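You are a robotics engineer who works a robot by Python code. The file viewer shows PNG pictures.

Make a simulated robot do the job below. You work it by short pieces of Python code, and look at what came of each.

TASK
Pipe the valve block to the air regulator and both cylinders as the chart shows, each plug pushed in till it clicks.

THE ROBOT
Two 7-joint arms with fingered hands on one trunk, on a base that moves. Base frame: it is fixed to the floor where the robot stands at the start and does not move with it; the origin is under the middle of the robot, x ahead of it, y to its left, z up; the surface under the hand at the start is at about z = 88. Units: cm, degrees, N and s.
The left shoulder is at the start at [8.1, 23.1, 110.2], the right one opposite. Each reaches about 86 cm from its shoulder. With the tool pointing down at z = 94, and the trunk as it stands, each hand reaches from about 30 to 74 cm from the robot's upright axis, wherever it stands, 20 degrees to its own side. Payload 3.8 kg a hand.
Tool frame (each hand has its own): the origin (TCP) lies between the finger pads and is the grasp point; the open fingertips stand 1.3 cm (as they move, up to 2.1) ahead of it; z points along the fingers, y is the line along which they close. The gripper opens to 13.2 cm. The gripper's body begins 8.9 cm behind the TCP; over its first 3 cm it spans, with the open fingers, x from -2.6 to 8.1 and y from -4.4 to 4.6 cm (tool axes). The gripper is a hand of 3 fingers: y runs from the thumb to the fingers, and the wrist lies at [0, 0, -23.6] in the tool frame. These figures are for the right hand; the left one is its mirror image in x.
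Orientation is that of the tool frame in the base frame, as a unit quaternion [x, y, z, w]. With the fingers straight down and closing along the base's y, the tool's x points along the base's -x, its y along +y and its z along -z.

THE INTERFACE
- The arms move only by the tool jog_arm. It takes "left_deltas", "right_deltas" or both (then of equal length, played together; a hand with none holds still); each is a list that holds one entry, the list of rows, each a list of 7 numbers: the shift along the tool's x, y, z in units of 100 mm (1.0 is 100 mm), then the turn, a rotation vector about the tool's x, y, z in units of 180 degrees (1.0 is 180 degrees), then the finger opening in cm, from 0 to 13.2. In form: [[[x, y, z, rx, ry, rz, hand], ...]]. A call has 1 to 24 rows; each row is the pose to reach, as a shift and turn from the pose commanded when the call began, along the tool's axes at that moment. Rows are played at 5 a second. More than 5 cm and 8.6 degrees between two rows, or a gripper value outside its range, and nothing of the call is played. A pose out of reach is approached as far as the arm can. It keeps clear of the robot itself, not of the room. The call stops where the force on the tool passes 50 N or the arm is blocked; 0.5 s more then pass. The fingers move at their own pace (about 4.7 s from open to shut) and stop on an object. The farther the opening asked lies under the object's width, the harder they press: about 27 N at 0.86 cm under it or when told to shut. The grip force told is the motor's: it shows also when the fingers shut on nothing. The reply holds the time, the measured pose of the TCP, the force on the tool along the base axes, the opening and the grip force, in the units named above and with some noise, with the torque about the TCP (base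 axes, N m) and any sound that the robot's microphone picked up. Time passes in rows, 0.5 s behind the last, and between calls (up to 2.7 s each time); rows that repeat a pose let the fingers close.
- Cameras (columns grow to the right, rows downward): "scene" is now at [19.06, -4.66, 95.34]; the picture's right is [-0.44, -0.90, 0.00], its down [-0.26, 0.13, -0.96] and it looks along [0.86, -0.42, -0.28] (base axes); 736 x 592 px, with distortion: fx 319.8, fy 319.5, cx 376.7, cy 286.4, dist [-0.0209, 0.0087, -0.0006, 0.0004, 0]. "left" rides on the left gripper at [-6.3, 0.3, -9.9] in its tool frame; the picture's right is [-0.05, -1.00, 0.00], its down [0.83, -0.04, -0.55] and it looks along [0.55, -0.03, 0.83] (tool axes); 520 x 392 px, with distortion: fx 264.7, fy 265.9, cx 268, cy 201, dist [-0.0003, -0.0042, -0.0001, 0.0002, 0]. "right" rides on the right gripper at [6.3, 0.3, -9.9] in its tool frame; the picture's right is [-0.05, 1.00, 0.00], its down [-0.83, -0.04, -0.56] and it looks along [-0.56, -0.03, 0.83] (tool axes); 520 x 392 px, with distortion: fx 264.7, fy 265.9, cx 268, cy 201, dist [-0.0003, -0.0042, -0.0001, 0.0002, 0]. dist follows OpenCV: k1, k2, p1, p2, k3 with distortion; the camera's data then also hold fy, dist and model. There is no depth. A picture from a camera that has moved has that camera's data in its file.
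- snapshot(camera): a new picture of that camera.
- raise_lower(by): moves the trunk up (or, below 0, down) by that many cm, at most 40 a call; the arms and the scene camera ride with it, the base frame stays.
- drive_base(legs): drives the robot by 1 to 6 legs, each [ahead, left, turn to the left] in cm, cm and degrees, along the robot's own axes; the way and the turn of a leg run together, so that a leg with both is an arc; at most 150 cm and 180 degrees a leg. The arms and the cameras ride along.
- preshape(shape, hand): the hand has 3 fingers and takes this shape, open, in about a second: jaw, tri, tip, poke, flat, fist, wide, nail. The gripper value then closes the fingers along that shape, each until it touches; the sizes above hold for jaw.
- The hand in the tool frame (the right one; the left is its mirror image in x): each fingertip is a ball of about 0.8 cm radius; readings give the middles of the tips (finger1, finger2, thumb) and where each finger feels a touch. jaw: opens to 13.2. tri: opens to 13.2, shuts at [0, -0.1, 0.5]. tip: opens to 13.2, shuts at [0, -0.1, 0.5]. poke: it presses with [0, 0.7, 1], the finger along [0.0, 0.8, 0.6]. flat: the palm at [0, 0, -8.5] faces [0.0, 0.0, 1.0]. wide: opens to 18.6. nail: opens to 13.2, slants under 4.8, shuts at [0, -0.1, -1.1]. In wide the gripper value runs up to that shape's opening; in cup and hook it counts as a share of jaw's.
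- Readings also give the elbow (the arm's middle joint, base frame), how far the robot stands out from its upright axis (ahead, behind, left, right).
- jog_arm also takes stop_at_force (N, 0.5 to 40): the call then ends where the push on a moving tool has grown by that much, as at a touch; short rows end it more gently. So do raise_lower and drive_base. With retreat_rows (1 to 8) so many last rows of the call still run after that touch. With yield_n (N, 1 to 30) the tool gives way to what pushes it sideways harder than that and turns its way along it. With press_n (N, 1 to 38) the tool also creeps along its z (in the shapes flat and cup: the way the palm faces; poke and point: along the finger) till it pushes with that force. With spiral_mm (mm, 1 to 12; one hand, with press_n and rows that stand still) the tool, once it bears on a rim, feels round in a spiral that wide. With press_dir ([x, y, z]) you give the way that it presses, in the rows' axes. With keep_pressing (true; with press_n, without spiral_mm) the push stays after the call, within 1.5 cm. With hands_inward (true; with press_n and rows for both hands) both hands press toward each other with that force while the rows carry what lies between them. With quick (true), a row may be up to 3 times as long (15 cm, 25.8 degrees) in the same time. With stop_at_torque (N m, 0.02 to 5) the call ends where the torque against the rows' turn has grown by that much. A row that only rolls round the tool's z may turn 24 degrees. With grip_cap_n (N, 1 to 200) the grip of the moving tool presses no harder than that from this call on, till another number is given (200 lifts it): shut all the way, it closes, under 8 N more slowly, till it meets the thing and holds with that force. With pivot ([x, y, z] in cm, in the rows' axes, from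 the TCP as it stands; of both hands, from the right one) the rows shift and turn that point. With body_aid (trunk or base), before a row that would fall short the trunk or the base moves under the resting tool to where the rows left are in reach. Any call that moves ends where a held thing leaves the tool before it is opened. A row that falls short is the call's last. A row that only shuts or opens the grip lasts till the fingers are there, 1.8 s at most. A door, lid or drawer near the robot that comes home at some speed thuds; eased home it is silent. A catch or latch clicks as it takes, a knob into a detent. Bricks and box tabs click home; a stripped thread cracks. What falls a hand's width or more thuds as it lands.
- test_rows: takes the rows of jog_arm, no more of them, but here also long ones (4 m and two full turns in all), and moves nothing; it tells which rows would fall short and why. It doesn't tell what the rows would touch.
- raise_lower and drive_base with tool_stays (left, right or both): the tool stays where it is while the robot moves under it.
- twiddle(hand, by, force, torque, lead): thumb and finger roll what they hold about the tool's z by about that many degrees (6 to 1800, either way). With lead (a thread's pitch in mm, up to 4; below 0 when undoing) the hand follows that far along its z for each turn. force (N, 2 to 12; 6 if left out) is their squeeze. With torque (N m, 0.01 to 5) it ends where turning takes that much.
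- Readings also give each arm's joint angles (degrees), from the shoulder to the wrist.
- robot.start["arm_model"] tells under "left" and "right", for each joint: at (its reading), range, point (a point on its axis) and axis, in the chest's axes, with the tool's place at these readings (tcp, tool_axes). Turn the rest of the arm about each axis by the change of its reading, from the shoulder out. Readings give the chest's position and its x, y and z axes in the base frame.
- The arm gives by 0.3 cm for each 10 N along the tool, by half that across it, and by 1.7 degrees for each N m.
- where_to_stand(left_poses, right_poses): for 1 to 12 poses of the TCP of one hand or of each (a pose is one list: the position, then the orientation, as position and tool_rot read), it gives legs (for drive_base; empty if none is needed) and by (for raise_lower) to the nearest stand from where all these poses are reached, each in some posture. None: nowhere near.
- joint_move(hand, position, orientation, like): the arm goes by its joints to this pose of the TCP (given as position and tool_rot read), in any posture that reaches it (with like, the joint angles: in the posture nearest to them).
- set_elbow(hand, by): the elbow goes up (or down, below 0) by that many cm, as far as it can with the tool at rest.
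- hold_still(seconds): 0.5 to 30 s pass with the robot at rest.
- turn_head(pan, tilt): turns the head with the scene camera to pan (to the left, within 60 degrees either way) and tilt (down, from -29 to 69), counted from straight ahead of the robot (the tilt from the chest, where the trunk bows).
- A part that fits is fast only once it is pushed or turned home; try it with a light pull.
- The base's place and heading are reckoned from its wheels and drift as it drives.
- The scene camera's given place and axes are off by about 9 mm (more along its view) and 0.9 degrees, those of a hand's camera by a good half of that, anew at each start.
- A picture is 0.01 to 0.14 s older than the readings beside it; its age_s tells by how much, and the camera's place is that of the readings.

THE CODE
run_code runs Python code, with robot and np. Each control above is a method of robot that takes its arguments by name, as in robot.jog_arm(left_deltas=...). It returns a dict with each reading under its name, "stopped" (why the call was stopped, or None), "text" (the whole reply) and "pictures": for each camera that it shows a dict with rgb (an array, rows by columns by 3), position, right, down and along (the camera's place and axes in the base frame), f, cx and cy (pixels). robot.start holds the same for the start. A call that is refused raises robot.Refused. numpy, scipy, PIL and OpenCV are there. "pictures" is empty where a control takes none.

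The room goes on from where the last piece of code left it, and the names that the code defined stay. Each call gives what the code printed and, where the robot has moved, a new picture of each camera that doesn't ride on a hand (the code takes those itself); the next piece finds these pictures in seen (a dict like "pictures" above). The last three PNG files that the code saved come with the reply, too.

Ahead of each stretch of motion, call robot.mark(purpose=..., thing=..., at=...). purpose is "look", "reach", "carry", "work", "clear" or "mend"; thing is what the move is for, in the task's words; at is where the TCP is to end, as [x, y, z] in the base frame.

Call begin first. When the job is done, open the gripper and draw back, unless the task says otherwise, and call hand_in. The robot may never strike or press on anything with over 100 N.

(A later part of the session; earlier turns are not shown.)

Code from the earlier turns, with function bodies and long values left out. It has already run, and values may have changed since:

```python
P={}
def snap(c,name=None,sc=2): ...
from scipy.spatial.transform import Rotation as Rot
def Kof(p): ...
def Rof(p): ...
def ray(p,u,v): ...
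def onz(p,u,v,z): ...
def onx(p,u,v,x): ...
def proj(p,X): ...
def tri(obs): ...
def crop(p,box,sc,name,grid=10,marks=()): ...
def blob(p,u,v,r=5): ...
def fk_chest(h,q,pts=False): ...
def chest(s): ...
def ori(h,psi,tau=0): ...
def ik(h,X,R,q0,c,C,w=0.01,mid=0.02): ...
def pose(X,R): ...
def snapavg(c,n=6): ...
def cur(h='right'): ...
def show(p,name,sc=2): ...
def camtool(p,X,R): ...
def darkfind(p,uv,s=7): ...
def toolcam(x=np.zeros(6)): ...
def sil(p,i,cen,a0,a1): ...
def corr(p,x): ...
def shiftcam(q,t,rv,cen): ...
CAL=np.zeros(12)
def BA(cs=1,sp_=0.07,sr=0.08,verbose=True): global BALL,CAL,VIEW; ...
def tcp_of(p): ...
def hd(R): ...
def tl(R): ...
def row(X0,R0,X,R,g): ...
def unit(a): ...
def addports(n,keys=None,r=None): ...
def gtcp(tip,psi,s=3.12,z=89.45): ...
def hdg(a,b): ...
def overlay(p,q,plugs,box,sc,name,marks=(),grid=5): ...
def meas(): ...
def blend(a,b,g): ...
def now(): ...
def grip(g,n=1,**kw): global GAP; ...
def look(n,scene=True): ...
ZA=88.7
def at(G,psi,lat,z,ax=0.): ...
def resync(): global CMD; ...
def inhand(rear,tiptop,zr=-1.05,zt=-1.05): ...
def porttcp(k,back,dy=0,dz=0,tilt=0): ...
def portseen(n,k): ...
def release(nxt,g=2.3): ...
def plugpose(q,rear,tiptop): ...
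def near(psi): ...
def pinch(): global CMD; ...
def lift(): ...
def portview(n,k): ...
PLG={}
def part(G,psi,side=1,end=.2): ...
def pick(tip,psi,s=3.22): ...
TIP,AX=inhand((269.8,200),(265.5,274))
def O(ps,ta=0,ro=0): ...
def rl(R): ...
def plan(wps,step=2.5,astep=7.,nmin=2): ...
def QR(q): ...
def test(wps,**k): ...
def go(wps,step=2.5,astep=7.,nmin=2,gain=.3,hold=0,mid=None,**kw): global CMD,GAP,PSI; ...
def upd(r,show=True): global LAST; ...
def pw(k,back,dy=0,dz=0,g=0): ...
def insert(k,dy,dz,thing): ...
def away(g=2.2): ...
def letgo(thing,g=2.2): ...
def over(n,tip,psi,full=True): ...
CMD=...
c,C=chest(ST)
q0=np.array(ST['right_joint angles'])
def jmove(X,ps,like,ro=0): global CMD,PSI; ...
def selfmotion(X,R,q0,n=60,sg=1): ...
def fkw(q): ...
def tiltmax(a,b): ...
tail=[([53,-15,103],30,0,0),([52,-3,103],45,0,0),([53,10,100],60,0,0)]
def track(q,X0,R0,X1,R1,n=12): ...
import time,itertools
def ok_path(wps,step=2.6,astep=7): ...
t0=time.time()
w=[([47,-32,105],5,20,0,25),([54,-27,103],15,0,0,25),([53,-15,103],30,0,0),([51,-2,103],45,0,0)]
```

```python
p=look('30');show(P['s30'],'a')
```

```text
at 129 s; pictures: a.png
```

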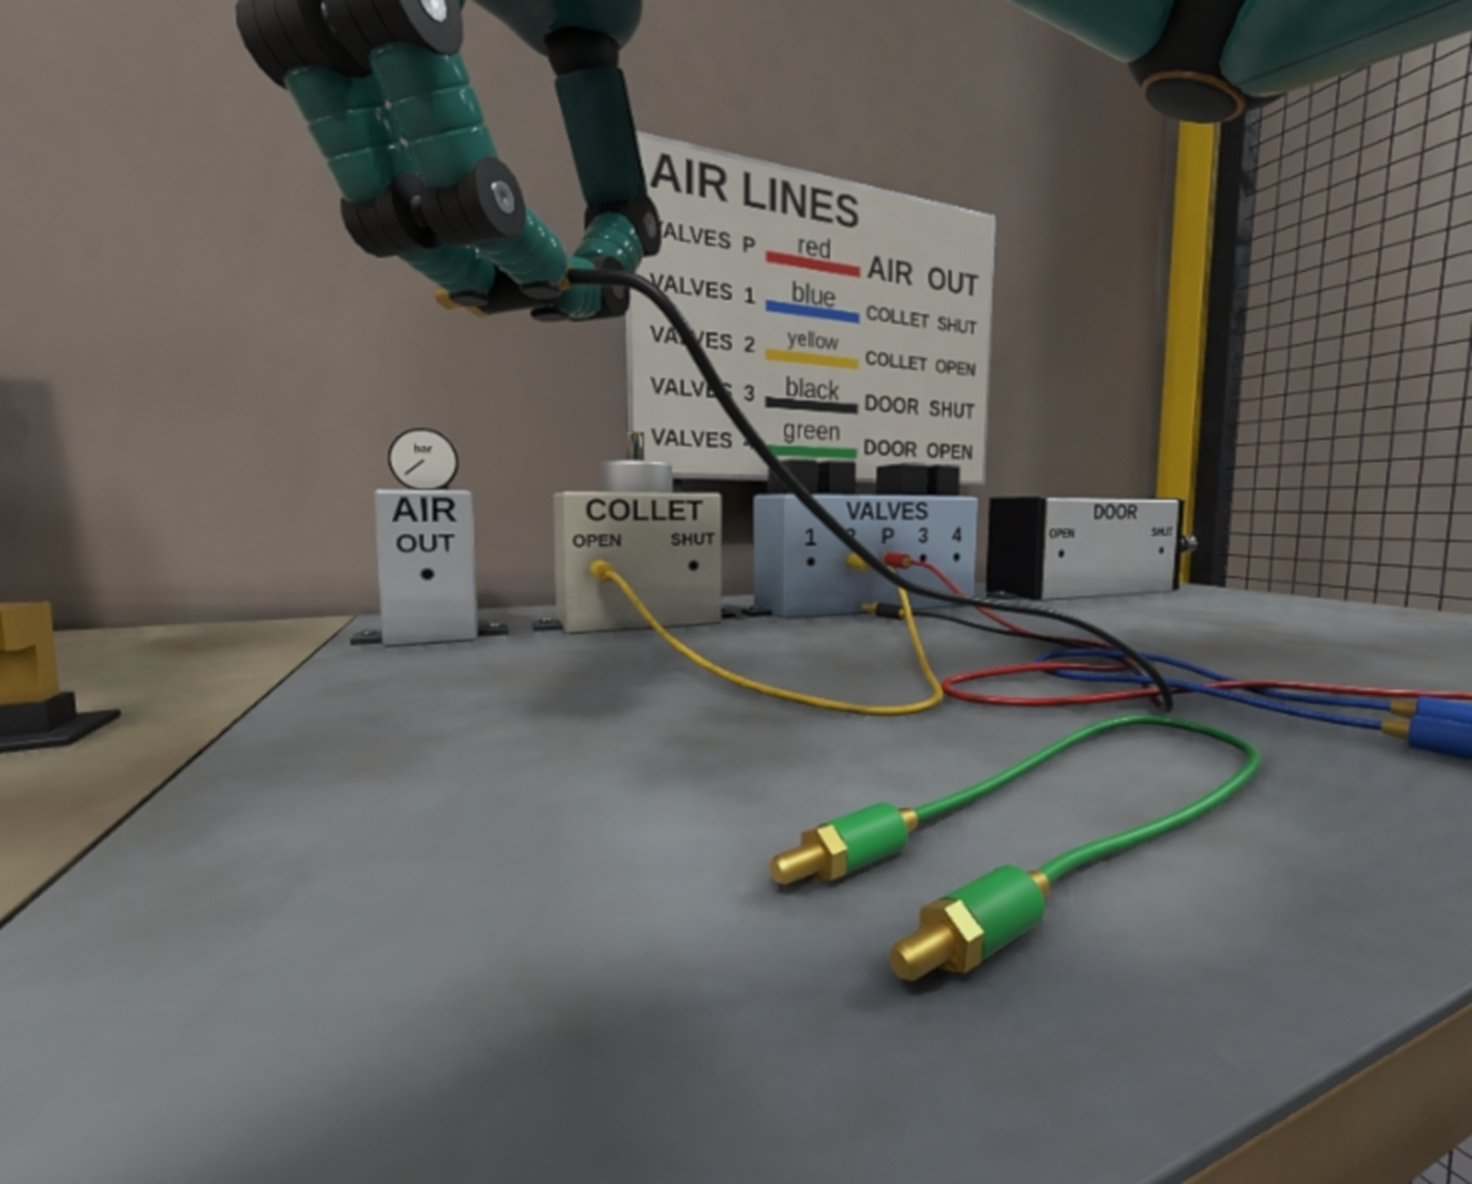

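```python
w=[([52,11,100],60,0,0)]
o=ok_path(w);print(o)
robot.mark(purpose='carry',thing='black hose, drawn out from under the valve ports',at=[52,11,100])
if o[0]:go(w,step=1.0)
```

```text
(True, 7, 'every row is in reach\nright fingertips at the last pose, as now bent (base frame): [[50.5, 10.5, 101.1], [51.6, 12.6, 101.1], [53.')
t 132.6 stop: None | F [0.5, 0.9, -0.2] gap 0.62 19.9 q [129  34 -67  98 107 -99 -55] {'right_touch': [[1.01, 0.59, -1.15], [-1.15, 0.58, -1.1], [-0.1, -0.7, -1.14]]}
  at [51.86 11.08 99.96] hd 59.95 tilt -0.12 roll 0.36 err [-0.14  0.08 -0.04]
at 133 s; pictures: scene
```

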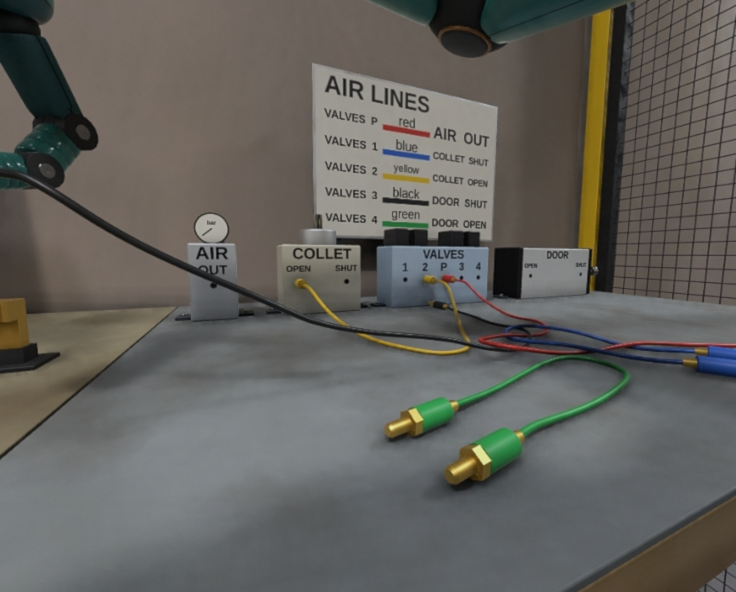

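```python
p=look('31');crop(P['s31'],(380,260,700,380),5,'b')
```

```text
at 133 s; pictures: b.png
```

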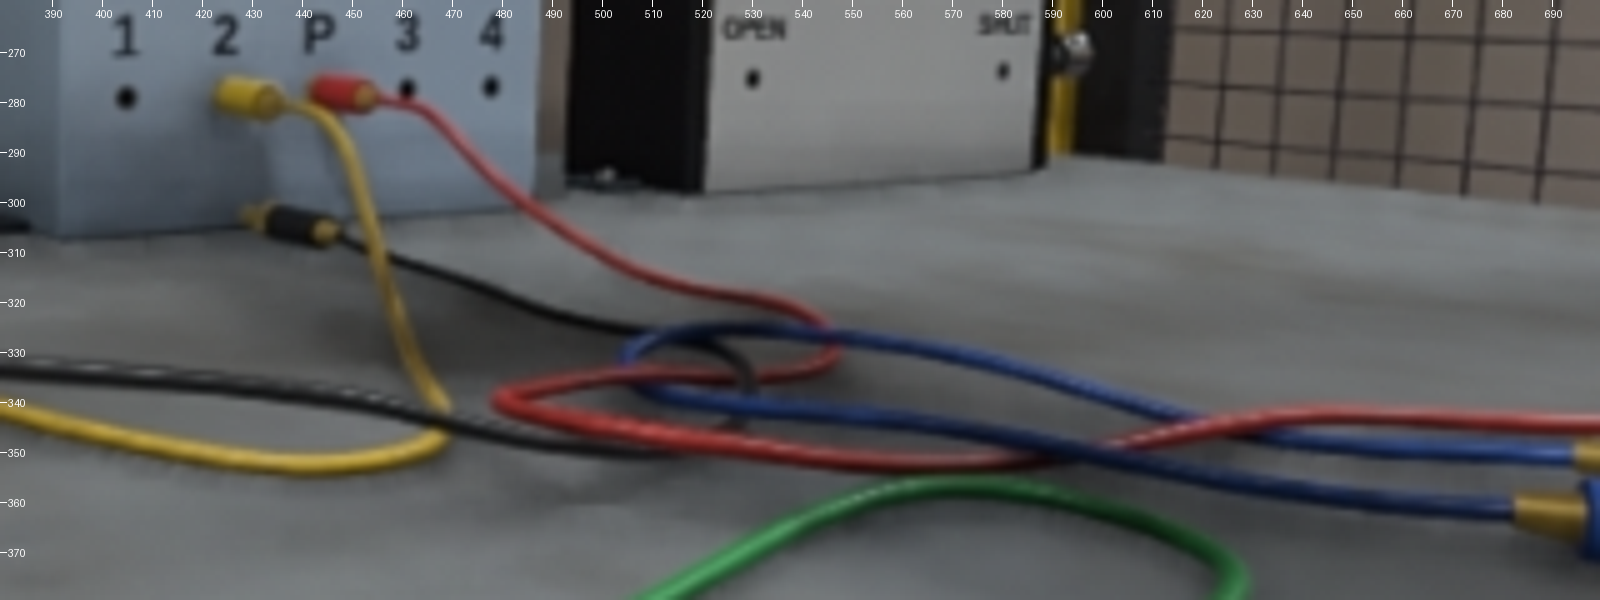

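```python
w=[([53,8,94],75,0,0),([53,5,89.5],85,0,0),([53,4.8,87.85],85,0,0)]
o=ok_path(w);print(o[:2])
robot.mark(purpose='carry',thing='black plug, laid aside to unweave the hoses',at=[53,4.8,87.85])
if o[0]:go(w,step=1.0,astep=5)
p=look('32');show(p,'a')
```

```text
(True, 7)
t 135.9 stop: None | F [-0.3, 0.4, 0.8] gap 0.61 20.0 q [113  42 -73 111  94 -91 -81] {'right_touch': [[0.98, 0.56, -1.08], [-1.09, 0.51, -1.09], [-0.08, -0.71, -1.08]]}
  at [52.89  4.78 87.86] hd 84.98 tilt -0.10 roll 0.35 err [-0.11 -0.02  0.01]
at 136 s; pictures: scene, a.png
```

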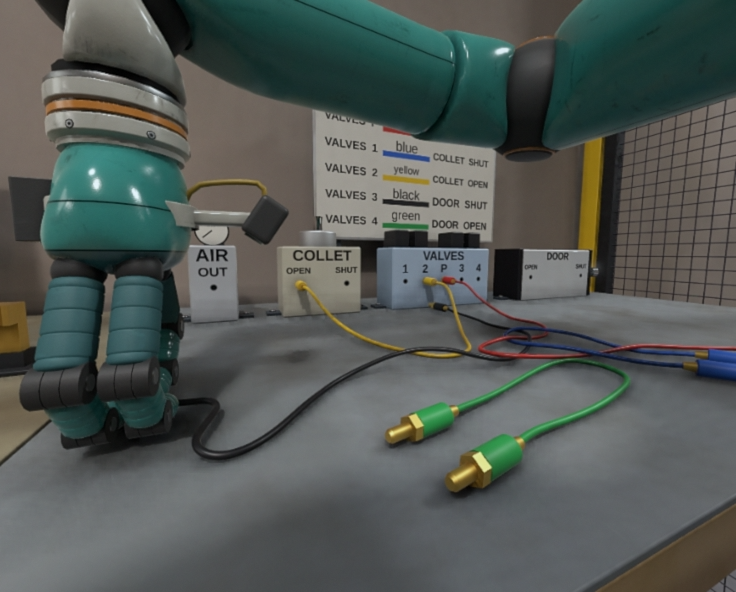

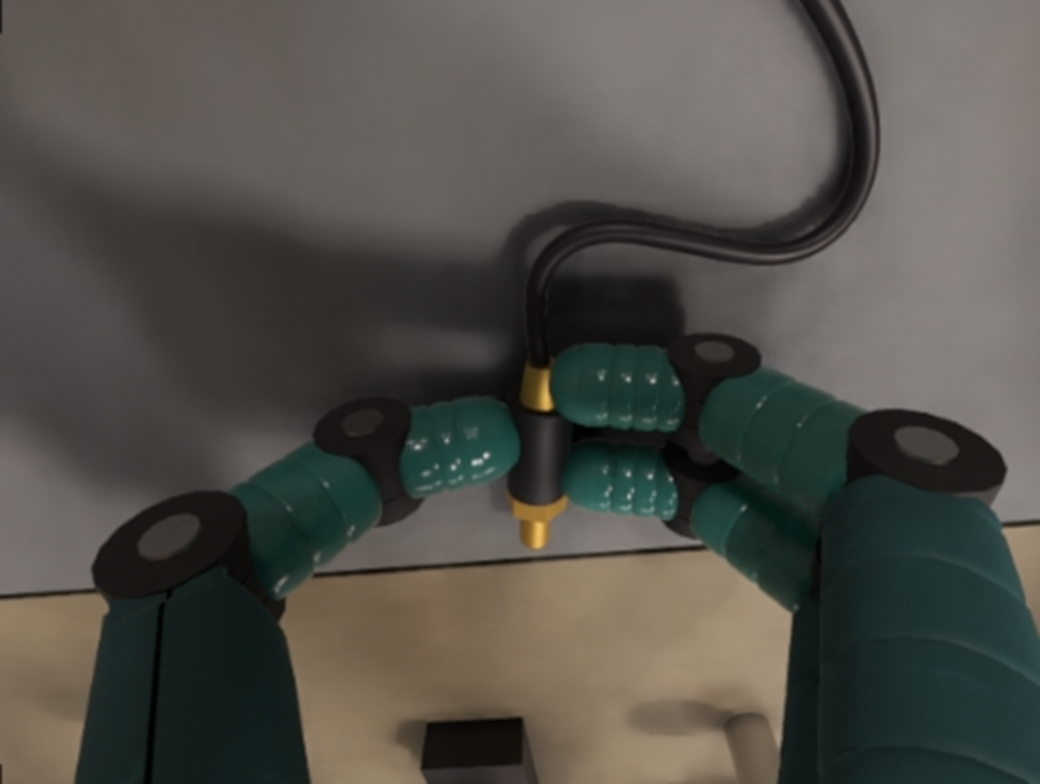

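```python
go([([54,3.6,87.85],48,0,0)],step=1.0,astep=6)
robot.mark(purpose='clear',thing='black plug laid aside',at=[54,3.6,92])
grip(2.6)
p=look('33');show(p,'a',1)
qs=corr(P['s33'],CAL);print(onz(qs,683,364,ZA),onz(qs,695,350,ZA))
tip,psi=PLG['blue2'];G=tip-3.22*unit(psi)+[.5,0,0]
w=[([54,3.2,91.5],48,0,2.8),([54,-14,99],-35,0,5),([48,-30,98],-115,0,7.5),(at(G,psi,-3.1,95),psi+5,0,8.5),(at(G,psi,-3.1,92.5),psi,0,8.5)]
print(ok_path(w))
```

```text
t 137.8 stop: None | F [-0.5, 0.2, -0.4] gap 0.61 20.1 q [113  44 -72 111  94 -91 -46] {'right_touch': [[0.98, 0.52, -0.97], [-1.08, 0.46, -1.1], [-0.11, -0.7, -1.09]]}
  at [53.88  3.53 87.88] hd 48.29 tilt -0.17 roll 0.02 err [-0.12 -0.07  0.03]
t 138.9 stop: None | F [-0.6, 0.4, 0.5] gap 2.5 0.1 q [113  44 -72 111  94 -91 -46] {'right_mean force': [-0.01, 0.01, -0.06]}
  tips [[1.26, 2.04, -1.06], [-1.15, 2.08, -1.11], [0.03, -2.26, -1.2]]
[ 43.45 -33.92  88.7 ] [ 44.89 -39.99  88.7 ]
(False, 39, 'right hand would fall short: row 21, 22, 23, 24 (row 21: joint 7 at its end (1 is at the shoulder); short by 0.7 cm and 90.0 degre')
at 139 s; pictures: scene, a.png
```

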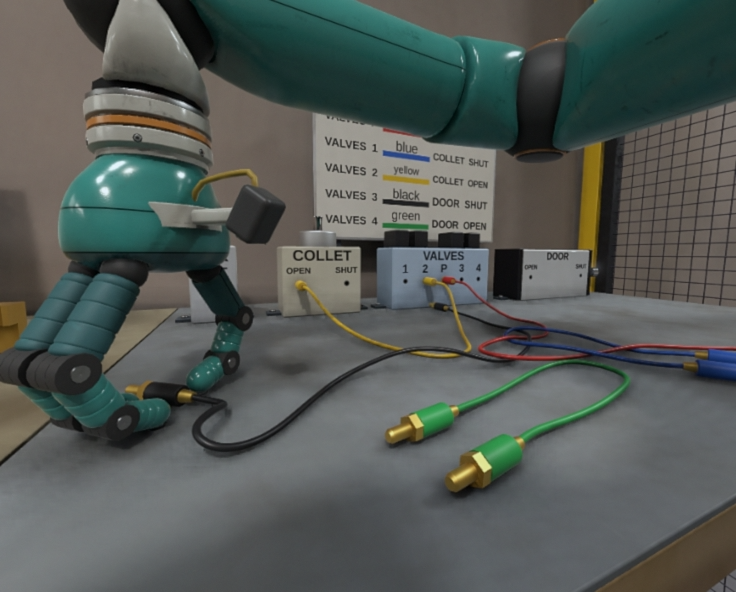

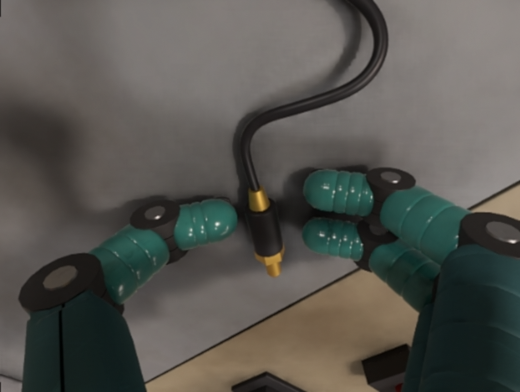

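```python
def rows(Q):
    out=[];prev=np.zeros(3)
    for q in Q:
        r=np.array(row(*CMD,q[:3],QR(q),float(np.clip(q[5],0,13.2))));v=r[3:6];n=np.linalg.norm(v)
        if n>.2 and np.linalg.norm(v*(1-2/n)-prev)<np.linalg.norm(v-prev):r[3:6]=v*(1-2/n)
        prev=r[3:6].copy();out.append([float(a) for a in r])
    return [out]
def ok_path(wps,step=2.6,astep=7):
    Q=plan(wps,step,astep);i=np.unique(np.linspace(0,len(Q)-1,min(24,len(Q))).round().astype(int))
    t=robot.test_rows(right_deltas=rows(Q[i]))['text'].split('right fingertips at')[0]
    print(len(Q),'rows',t.strip());return t.startswith('every row')
G=np.array([42,-34.4,ZA]);psi=-166.;tip=G+3.22*unit(psi)
w=[([54,3.2,91.5],48,0,2.6),([54,-14,98],-35,0,2.6),([48,-28,97.5],-115,0,2.6),(at(G,psi,0,93),psi,0,2.6)]
robot.mark(purpose='reach',thing='blue hose plug',at=at(G,psi,0,87.6).tolist())
if ok_path(w):
    go(w,step=2.6,astep=7.5);q=over('34',tip,psi)
```

```text
38 rows every row is in reach
t 143.5 stop: None | F [0.2, -0.3, 0.4] gap 2.5 0.0 q [119  85 -70 122 111 -94  30] {}
t 147.8 stop: None | F [0.2, -1.0, 0.4] gap 2.5 0.0 q [110 128 -79 138 109 -84 111] {}
  at [ 42.02 -34.47  92.98] hd -165.98 tilt 0.05 roll -0.12 err [ 0.02 -0.07 -0.02]
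at 148 s; pictures: scene, a.png, b.png
```

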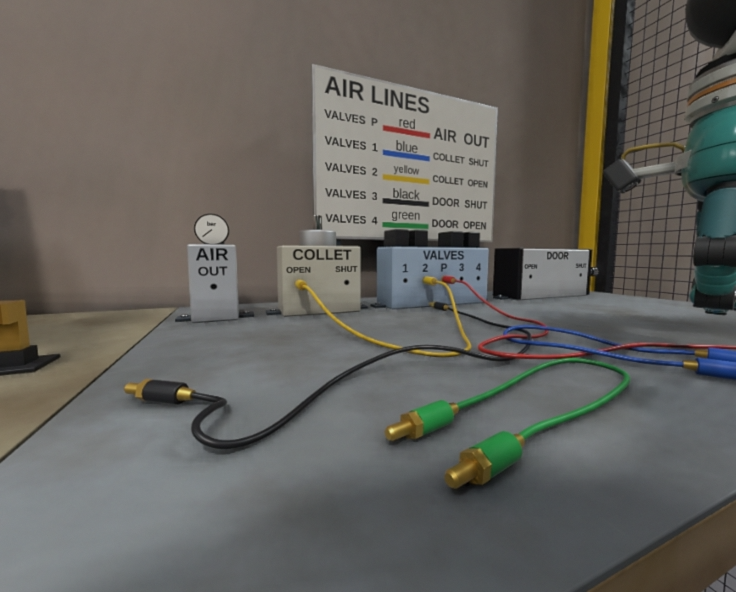

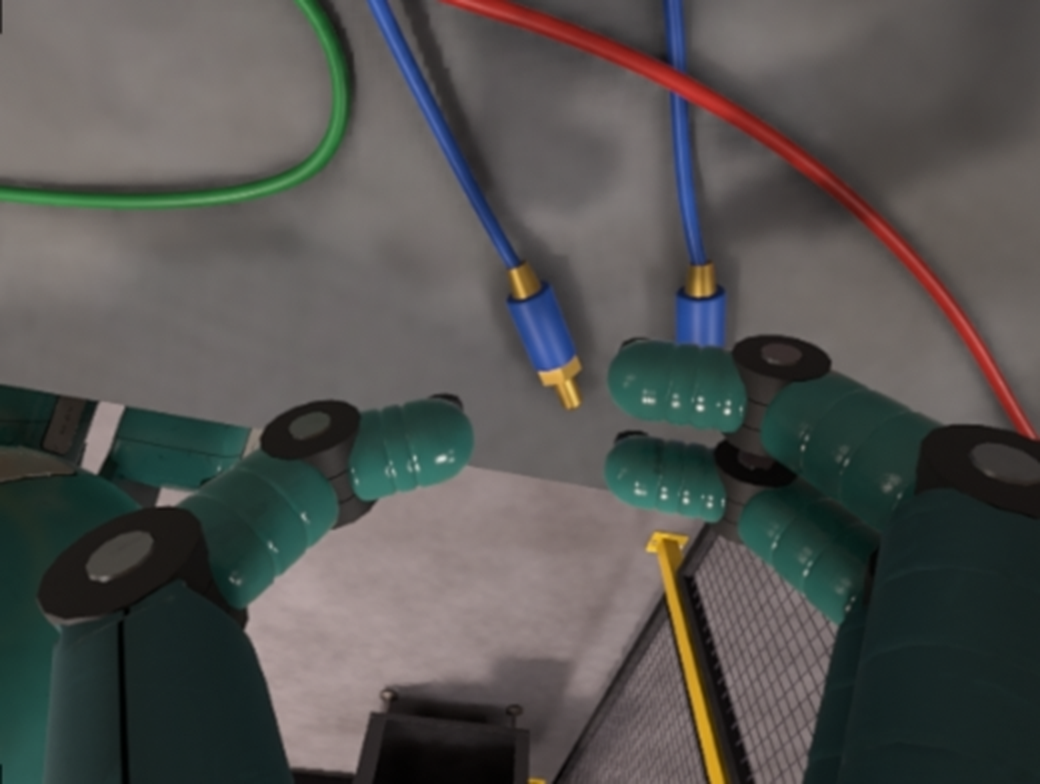

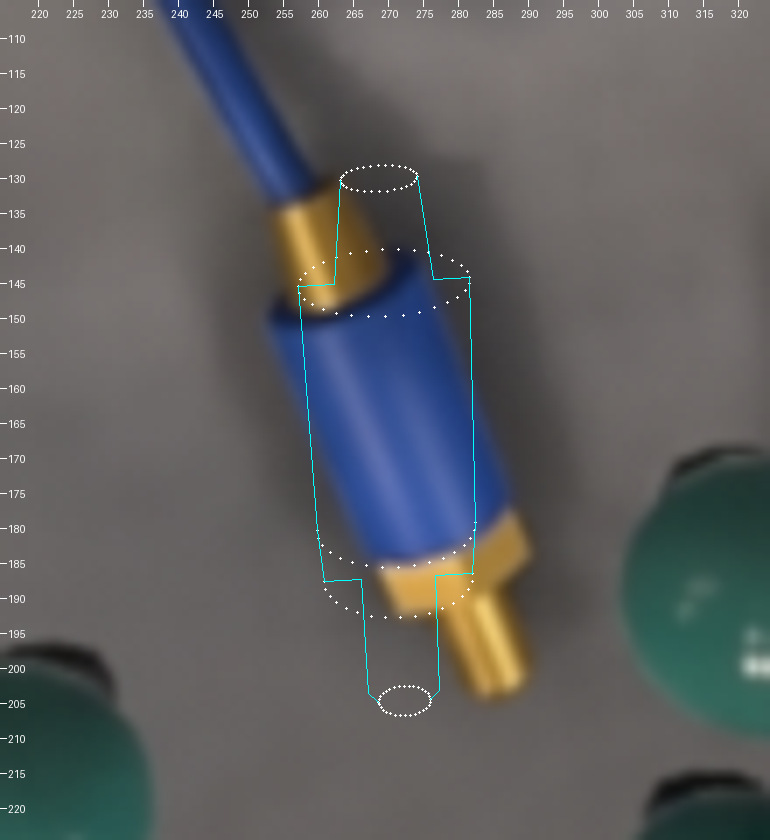

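```python
tip,psi=plugpose(q,(263.5,145.3),(286.7,204));G=tip-3.22*unit(psi)
r1=onz(q,350.3,146,ZA);t1=onz(q,350.5,132,ZA);h1=hdg(r1,t1);print(r1,h1)
for s in(0,1.4,2.8):
    d=r1+s*unit(h1)-G;print('ahead %.2f left %.2f'%(d@unit(psi),d@unit(psi+90)))
d=onz(q,160,80,88.2)-G;print('green ahead %.2f left %.2f'%(d@unit(psi),d@unit(psi+90)))
```

```text
len 4.11 psi -148.2 tip [ 39.27 -36.03  88.7 ]
[ 43.67 -38.68  88.7 ] -159.69618806850517
ahead 0.88 left 4.57
ahead 2.25 left 4.29
ahead 3.62 left 4.02
green ahead -5.83 left -3.75
at 148 s; pictures: none, as the robot has not moved
```

```python
w=[(at(G,psi,-2.5,90.9),psi,0,8.5),(at(G,psi,-2.45,89.55),psi,0,8.5),(at(G,psi,0.1,89.55),psi,0,8.5)]
if ok_path(w):
    go(w[:1],step=1.0)
    go(w[1:],step=.7,stop_at_force=6)
    if not LAST['stopped']:
        go([(at(G,psi,.1,89.35),psi,0,4.6),(at(G,psi,.1,88.5),psi,0,2.4)],step=.7,stop_at_force=6)
p=look('35',False);overlay(p,corr(p,CAL),[(tip,unit(psi))],(170,130,470,300),4,'a',grid=10)
```

```text
14 rows every row is in reach
t 150.7 stop: None | F [0.2, 0.1, -1.1] gap 8.38 0.0 q [109 127 -80 144 106 -80  99] {}
  at [ 40.75 -32.25  90.87] hd -148.04 tilt 0.10 roll 0.22 err [ 0.06 -0.04 -0.03]
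t 152.9 stop: None | F [0.6, -0.3, -0.1] gap 8.47 0.0 q [ 84 129 -64 139 108 -70  92] {}
  at [ 42.08 -34.5   89.52] hd -148.17 tilt 0.13 roll 0.15 err [ 0.02 -0.08 -0.03]
t 159.2 stop: None | F [0.6, 0.0, 1.1] gap 2.76 0.0 q [ 82 128 -65 140 106 -69  92] {}
  at [ 42.13 -34.57  88.46] hd -148.18 tilt 0.13 roll 0.19 err [ 0.07 -0.15 -0.04]
at 160 s; pictures: scene, a.png
```

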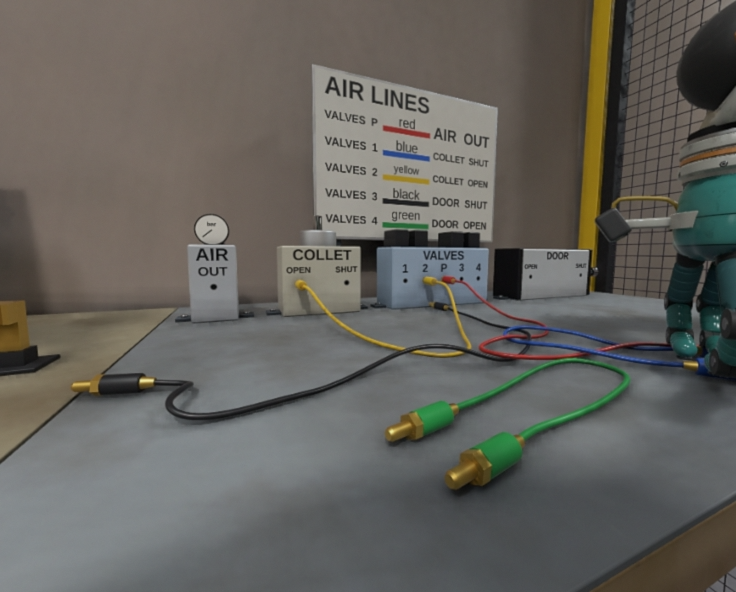

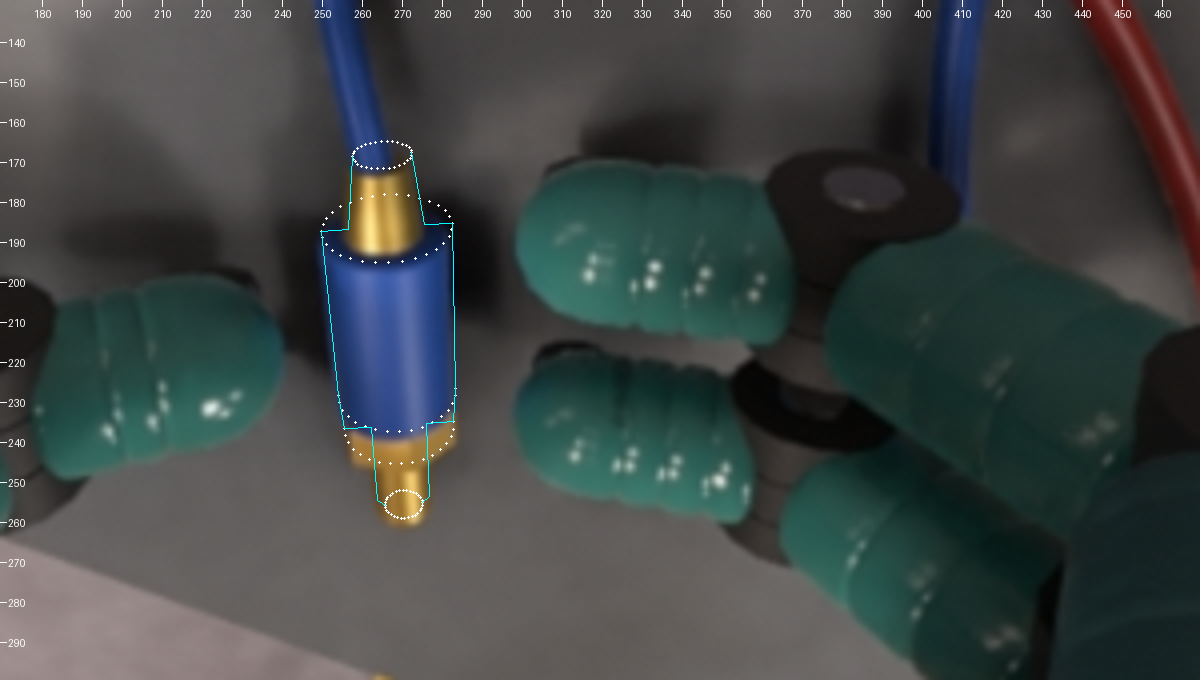

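```python
ROLL=0
if pick(tip+.1*unit(psi),psi):
    robot.mark(purpose='carry',thing='blue plug to COLLET SHUT',at=pw('CS',1)[0].tolist())
    lift()
p=look('36',False);overlay(p,toolcam(CAL),[(TIP,AX)],(220,165,320,285),7,'a')
w=[([49,-35,95.5],-115,0,0),([58,-30,98],-60,0,0),([66,-22,96],-15,0,0),pw('CS',3.5,-.5,.6),pw('CS',.9,-.1)]
ok_path(w,2,6.5)
```

```text
t 160.7 stop: None | F [0.2, -1.3, 1.5] gap 2.37 0.0 q [ 81 128 -66 140 105 -67  93] {'right_touch': [None, [-1.09, 1.59, -0.27], [-0.01, -2.08, -0.35]]}
  at [ 42.   -34.58  87.72] hd -148.18 tilt 0.09 roll 0.29 err [ 0.03 -0.11  0.12]
t 162.3 stop: None | F [0.1, -0.3, 3.1] gap 1.03 5.4 q [ 81 128 -66 140 104 -67  93] {'right_mean force': [0.25, -0.02, 1.67], 'right_touch': [[0.86, 0.76, -0.93], [-1.08, 0.74, -0.64], [0.02, -0.87, -1.07]]}
  tips [[1.14, 1.17, -1.13], [-1.15, 1.1, -1.07], [0.04, -1.44, -1.31]]
t 163.8 stop: None | F [-0.4, 0.0, -0.1] gap 0.97 5.1 q [ 82 129 -65 140 106 -68  92] {'right_touch': [[0.8, 0.65, -1.1], [-1.09, 0.49, -1.02], [-0.12, -0.8, -1.13]]}
  at [ 41.96 -34.54  88.58] hd -148.16 tilt -0.34 roll -0.05 err [-0.02 -0.04  0.1 ]
t 165.0 stop: None | F [0.2, 1.2, -0.6] gap 0.66 13.9 q [ 83 130 -63 139 109 -70  91] {'right_touch': [[0.88, 0.59, -1.09], [-1.12, 0.51, -0.97], [-0.09, -0.69, -1.13]]}
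  at [ 42.02 -34.5   89.8 ] hd -148.15 tilt -0.27 roll -0.03 err [0.05 0.02 0.08]
28 rows every row is in reach
at 166 s; pictures: scene, a.png
```

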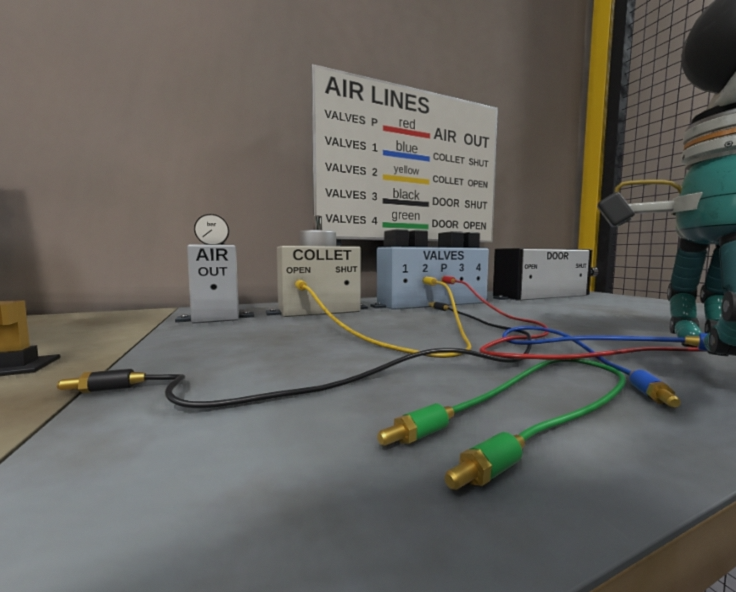

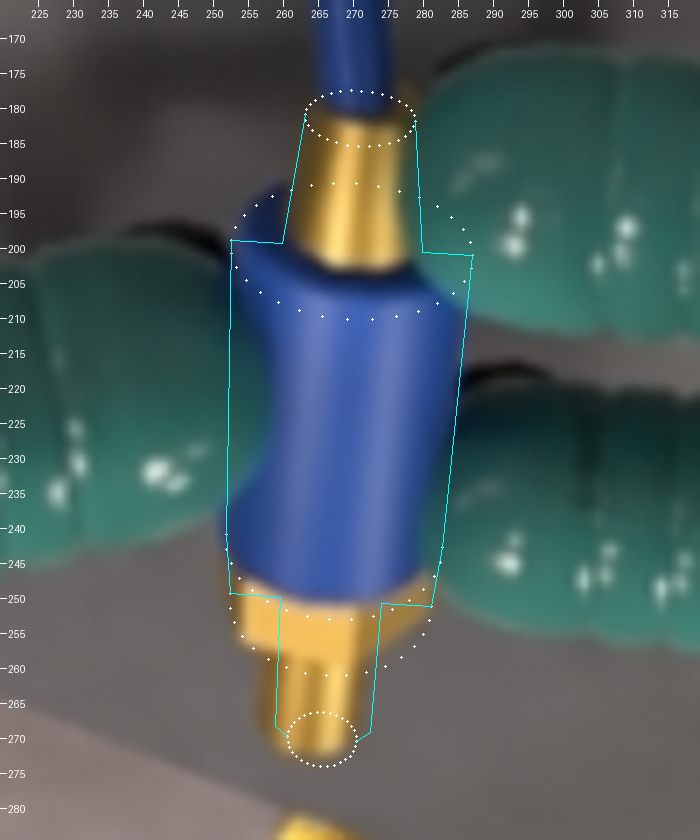

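```python
TIP,AX=inhand((270,198.3),(264.3,272.7))
p=look('37');show(p,'a',1);crop(P['s37'],(420,290,736,430),5,'b')
```

```text
tip [-3.23 -0.49 -1.05] rear [ 0.83 -0.03 -1.05] len 4.09 yaw -6.5
at 166 s; pictures: a.png, b.png
```

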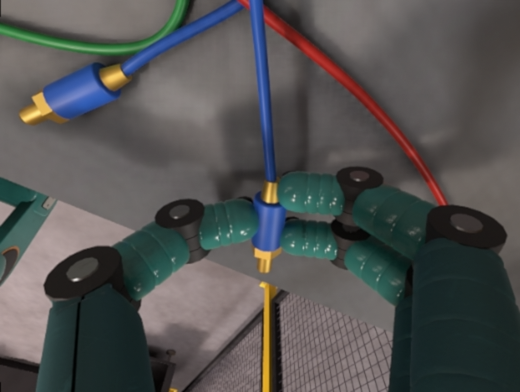

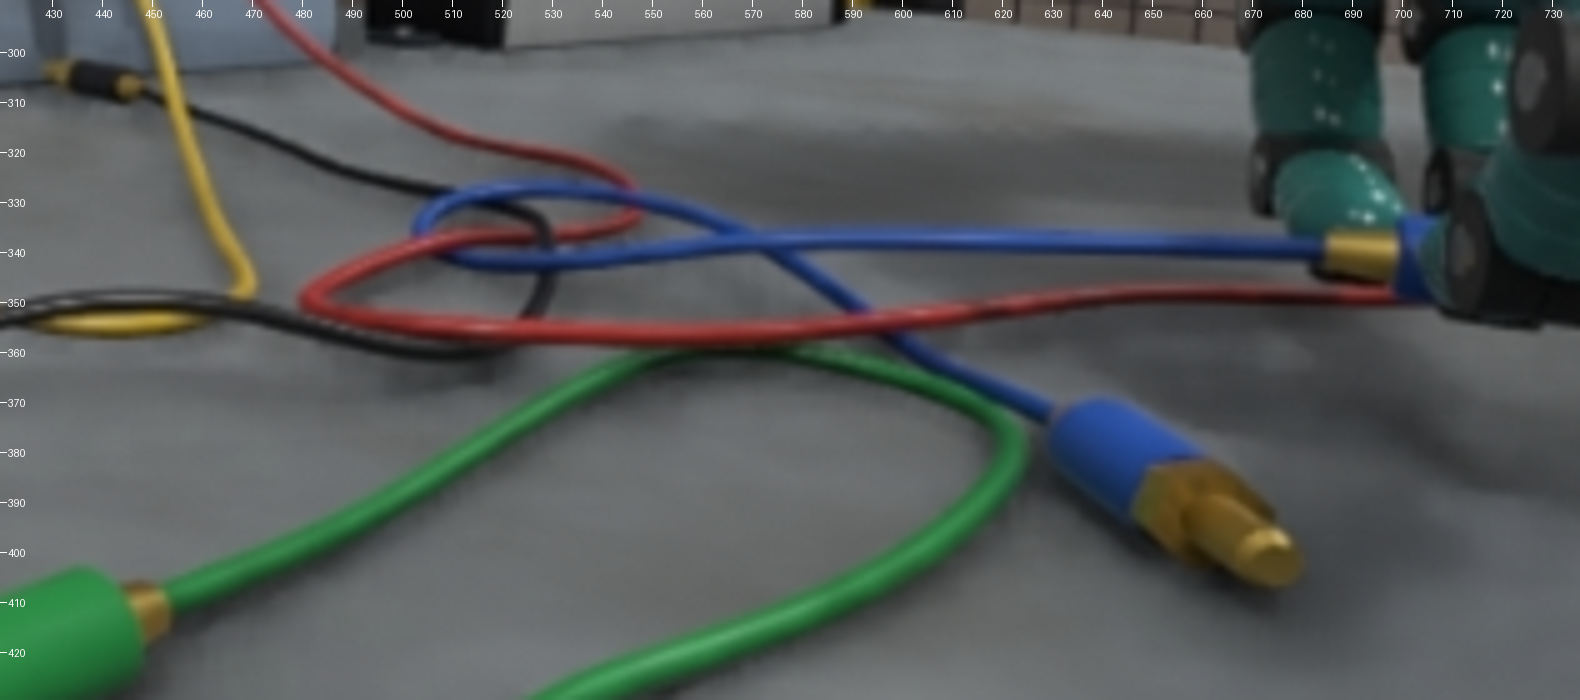

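```python
w=[([49,-34,95.5],-115,0,0),([58,-28,98],-60,0,0),([66,-21,96],-15,0,0),pw('CS',3.5,-.5,.6),pw('CS',.9,-.1)]
if ok_path(w,2,6.5):go(w,step=2,astep=6.5)
```

```text
28 rows every row is in reach
t 169.0 stop: None | F [0.2, -0.2, -0.4] gap 0.66 14.1 q [  97   92  -50  110  105 -102   19] {'right_touch': [[0.95, 0.57, -1.11], [-1.08, 0.54, -1.07], [-0.1, -0.72, -1.12]]}
t 172.1 stop: None | F [0.5, 0.3, -1.8] gap 0.66 13.4 q [ 108   54  -61   65   87 -100  -59] {'right_touch': [[0.92, 0.66, -1.1], [-1.15, 0.57, -0.97], [-0.16, -0.61, -1.04]]}
  at [ 75.61 -17.34  91.99] hd 4.56 tilt 0.16 roll 0.14 err [-0.05 -0.02 -0.  ]
at 173 s; pictures: scene
```

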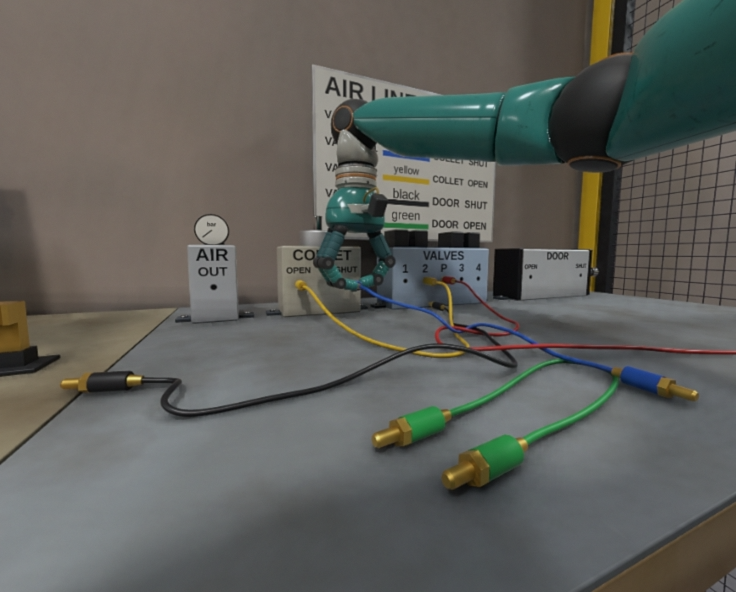

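```python
dy,dz=portview('38','CS');crop(P['s38'],(300,260,736,430),3,'b',20)
```

```text
port px [266.12 282.26] pred [265.59 281.41] dy 0.03 dz 0.05
at 173 s; pictures: a.png, b.png
```

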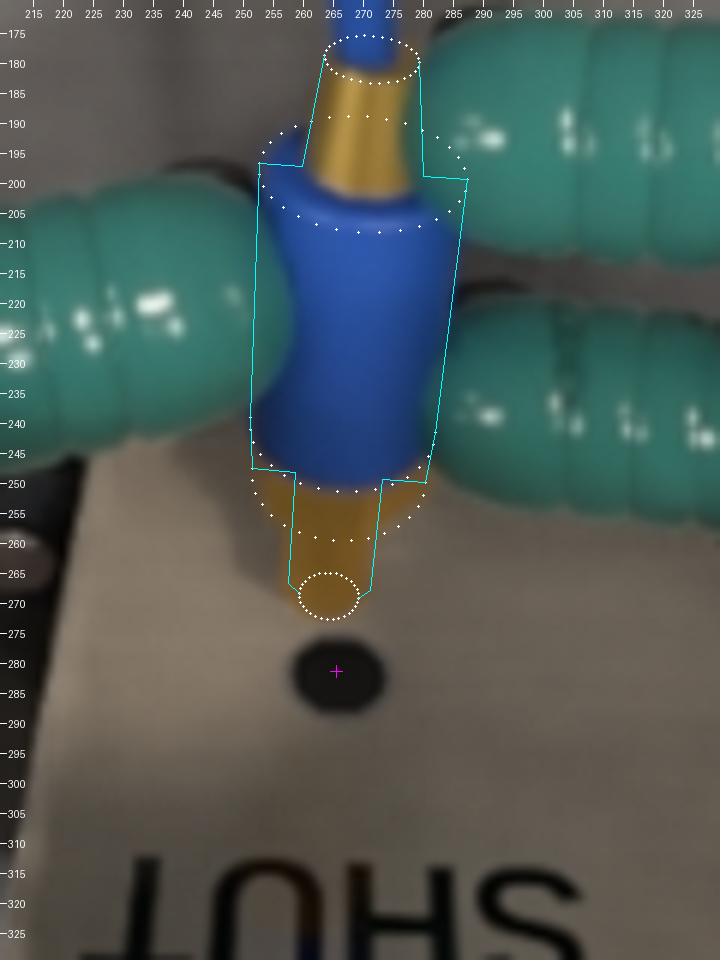

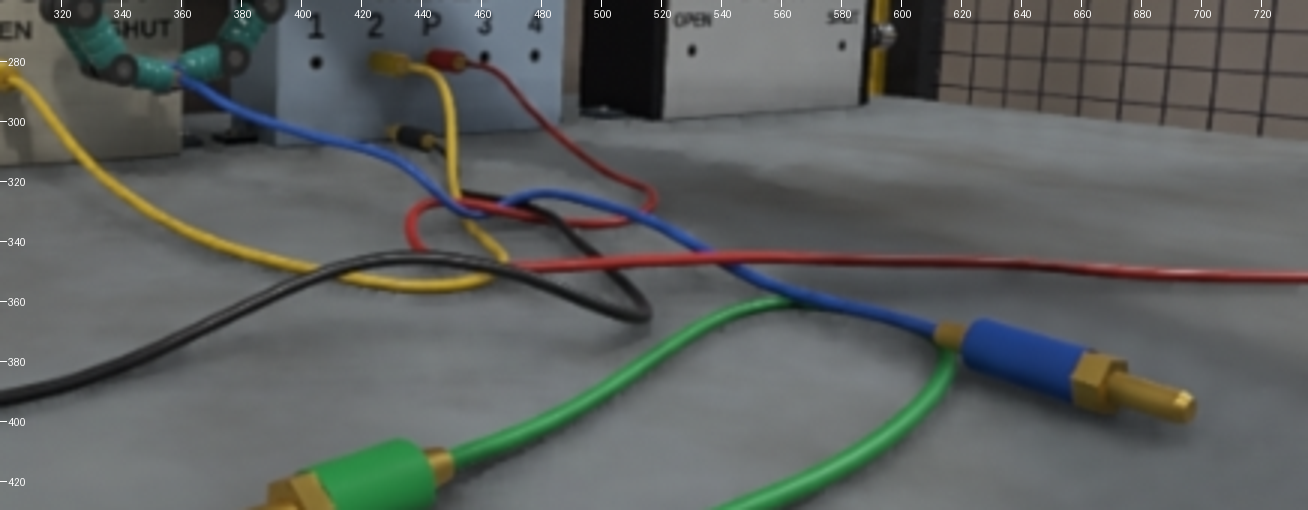

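```python
ok=insert('CS',dy-.04,dz-.02,'blue plug into COLLET SHUT');print(ok)
p=look('39');overlay(p,toolcam(CAL),[(TIP,AX)],(210,170,330,300),4,'a')
```

```text
t 174.6 stop: None | F [-3.7, 0.1, -1.0] gap 0.64 20.5 q [ 109   51  -62   59   86 -100  -62] {'right_touch': [[0.91, 0.58, -1.07], [-1.07, 0.51, -1.04], [-0.02, -0.7, -1.11]]}
  at [ 77.04 -17.27  92.01] hd 4.64 tilt 0.13 roll 0.00 err [-0.12  0.01 -0.01]
t 176.6 stop: None | F [-9.8, 0.6, -0.5] gap 0.62 20.0 q [ 110   49  -62   55   85 -100  -65] {'right_touch': [[0.89, 0.59, -1.07], [-1.11, 0.5, -1.02], [-0.1, -0.67, -1.11]]}
  at [ 77.88 -17.3   92.07] hd 4.75 tilt 0.03 roll 0.09 err [-0.28  0.01  0.05]
False
at 179 s; pictures: scene, a.png
```

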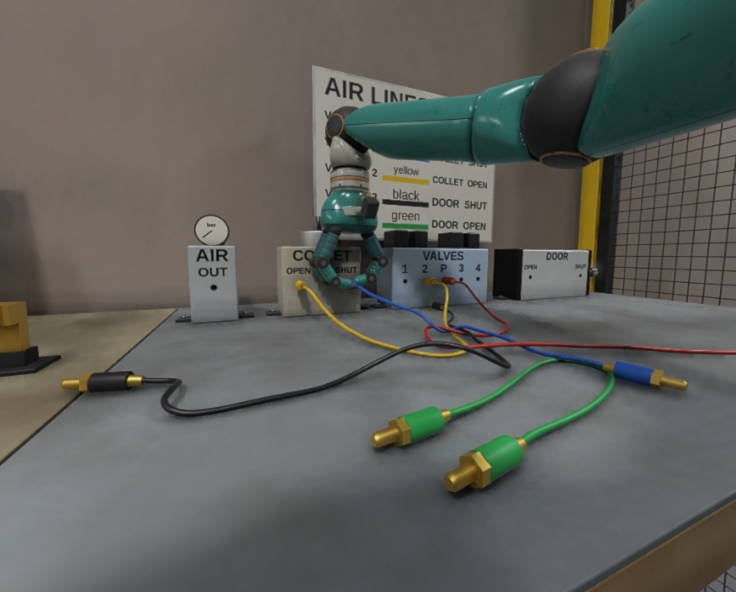

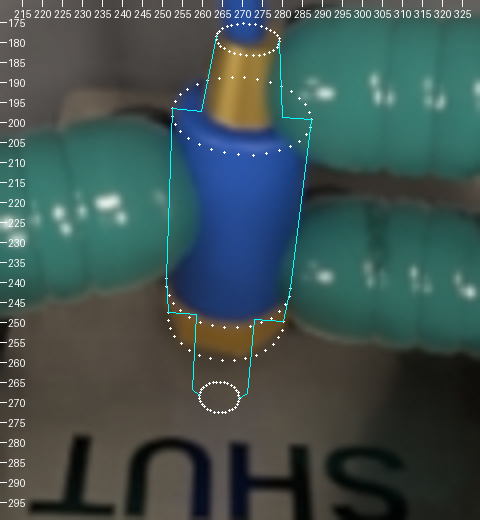

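```python
f=lambda b:pw('CS',b,dy-.04,dz-.02)
r=go([f(-1.82)],step=.12,stop_at_force=10,gain=0)
if 'heard' in r: go([f(-1.0)],step=.2,gain=0,hold=1)
p=look('40');overlay(p,toolcam(CAL),[(TIP,AX)],(210,170,330,300),5,'a');crop(P['s40'],(400,270,700,400),5,'b',20)
```

```text
t 180.1 stop: None | F [-12.4, 2.1, 0.1] gap 0.62 20.2 q [ 110   49  -62   54   85 -100  -65] {'right_touch': [[0.81, 0.58, -1.14], [-1.08, 0.54, -0.96], [-0.14, -0.69, -1.1]], 'heard': 'snap'}
  at [ 78.   -17.28  92.02] hd 4.73 tilt 0.02 roll 0.04 err [-0.38  0.03 -0.  ]
t 181.6 stop: None | F [9.7, -0.8, -0.4] gap 0.61 19.6 q [ 109   50  -62   56   85 -100  -64] {'right_touch': [[0.96, 0.54, -0.92], [-1.11, 0.5, -1.0], [-0.07, -0.61, -1.11]]}
  at [ 77.91 -17.14  92.04] hd 4.50 tilt 0.32 roll 0.10 err [0.35 0.15 0.02]
at 182 s; pictures: scene, a.png, b.png
```

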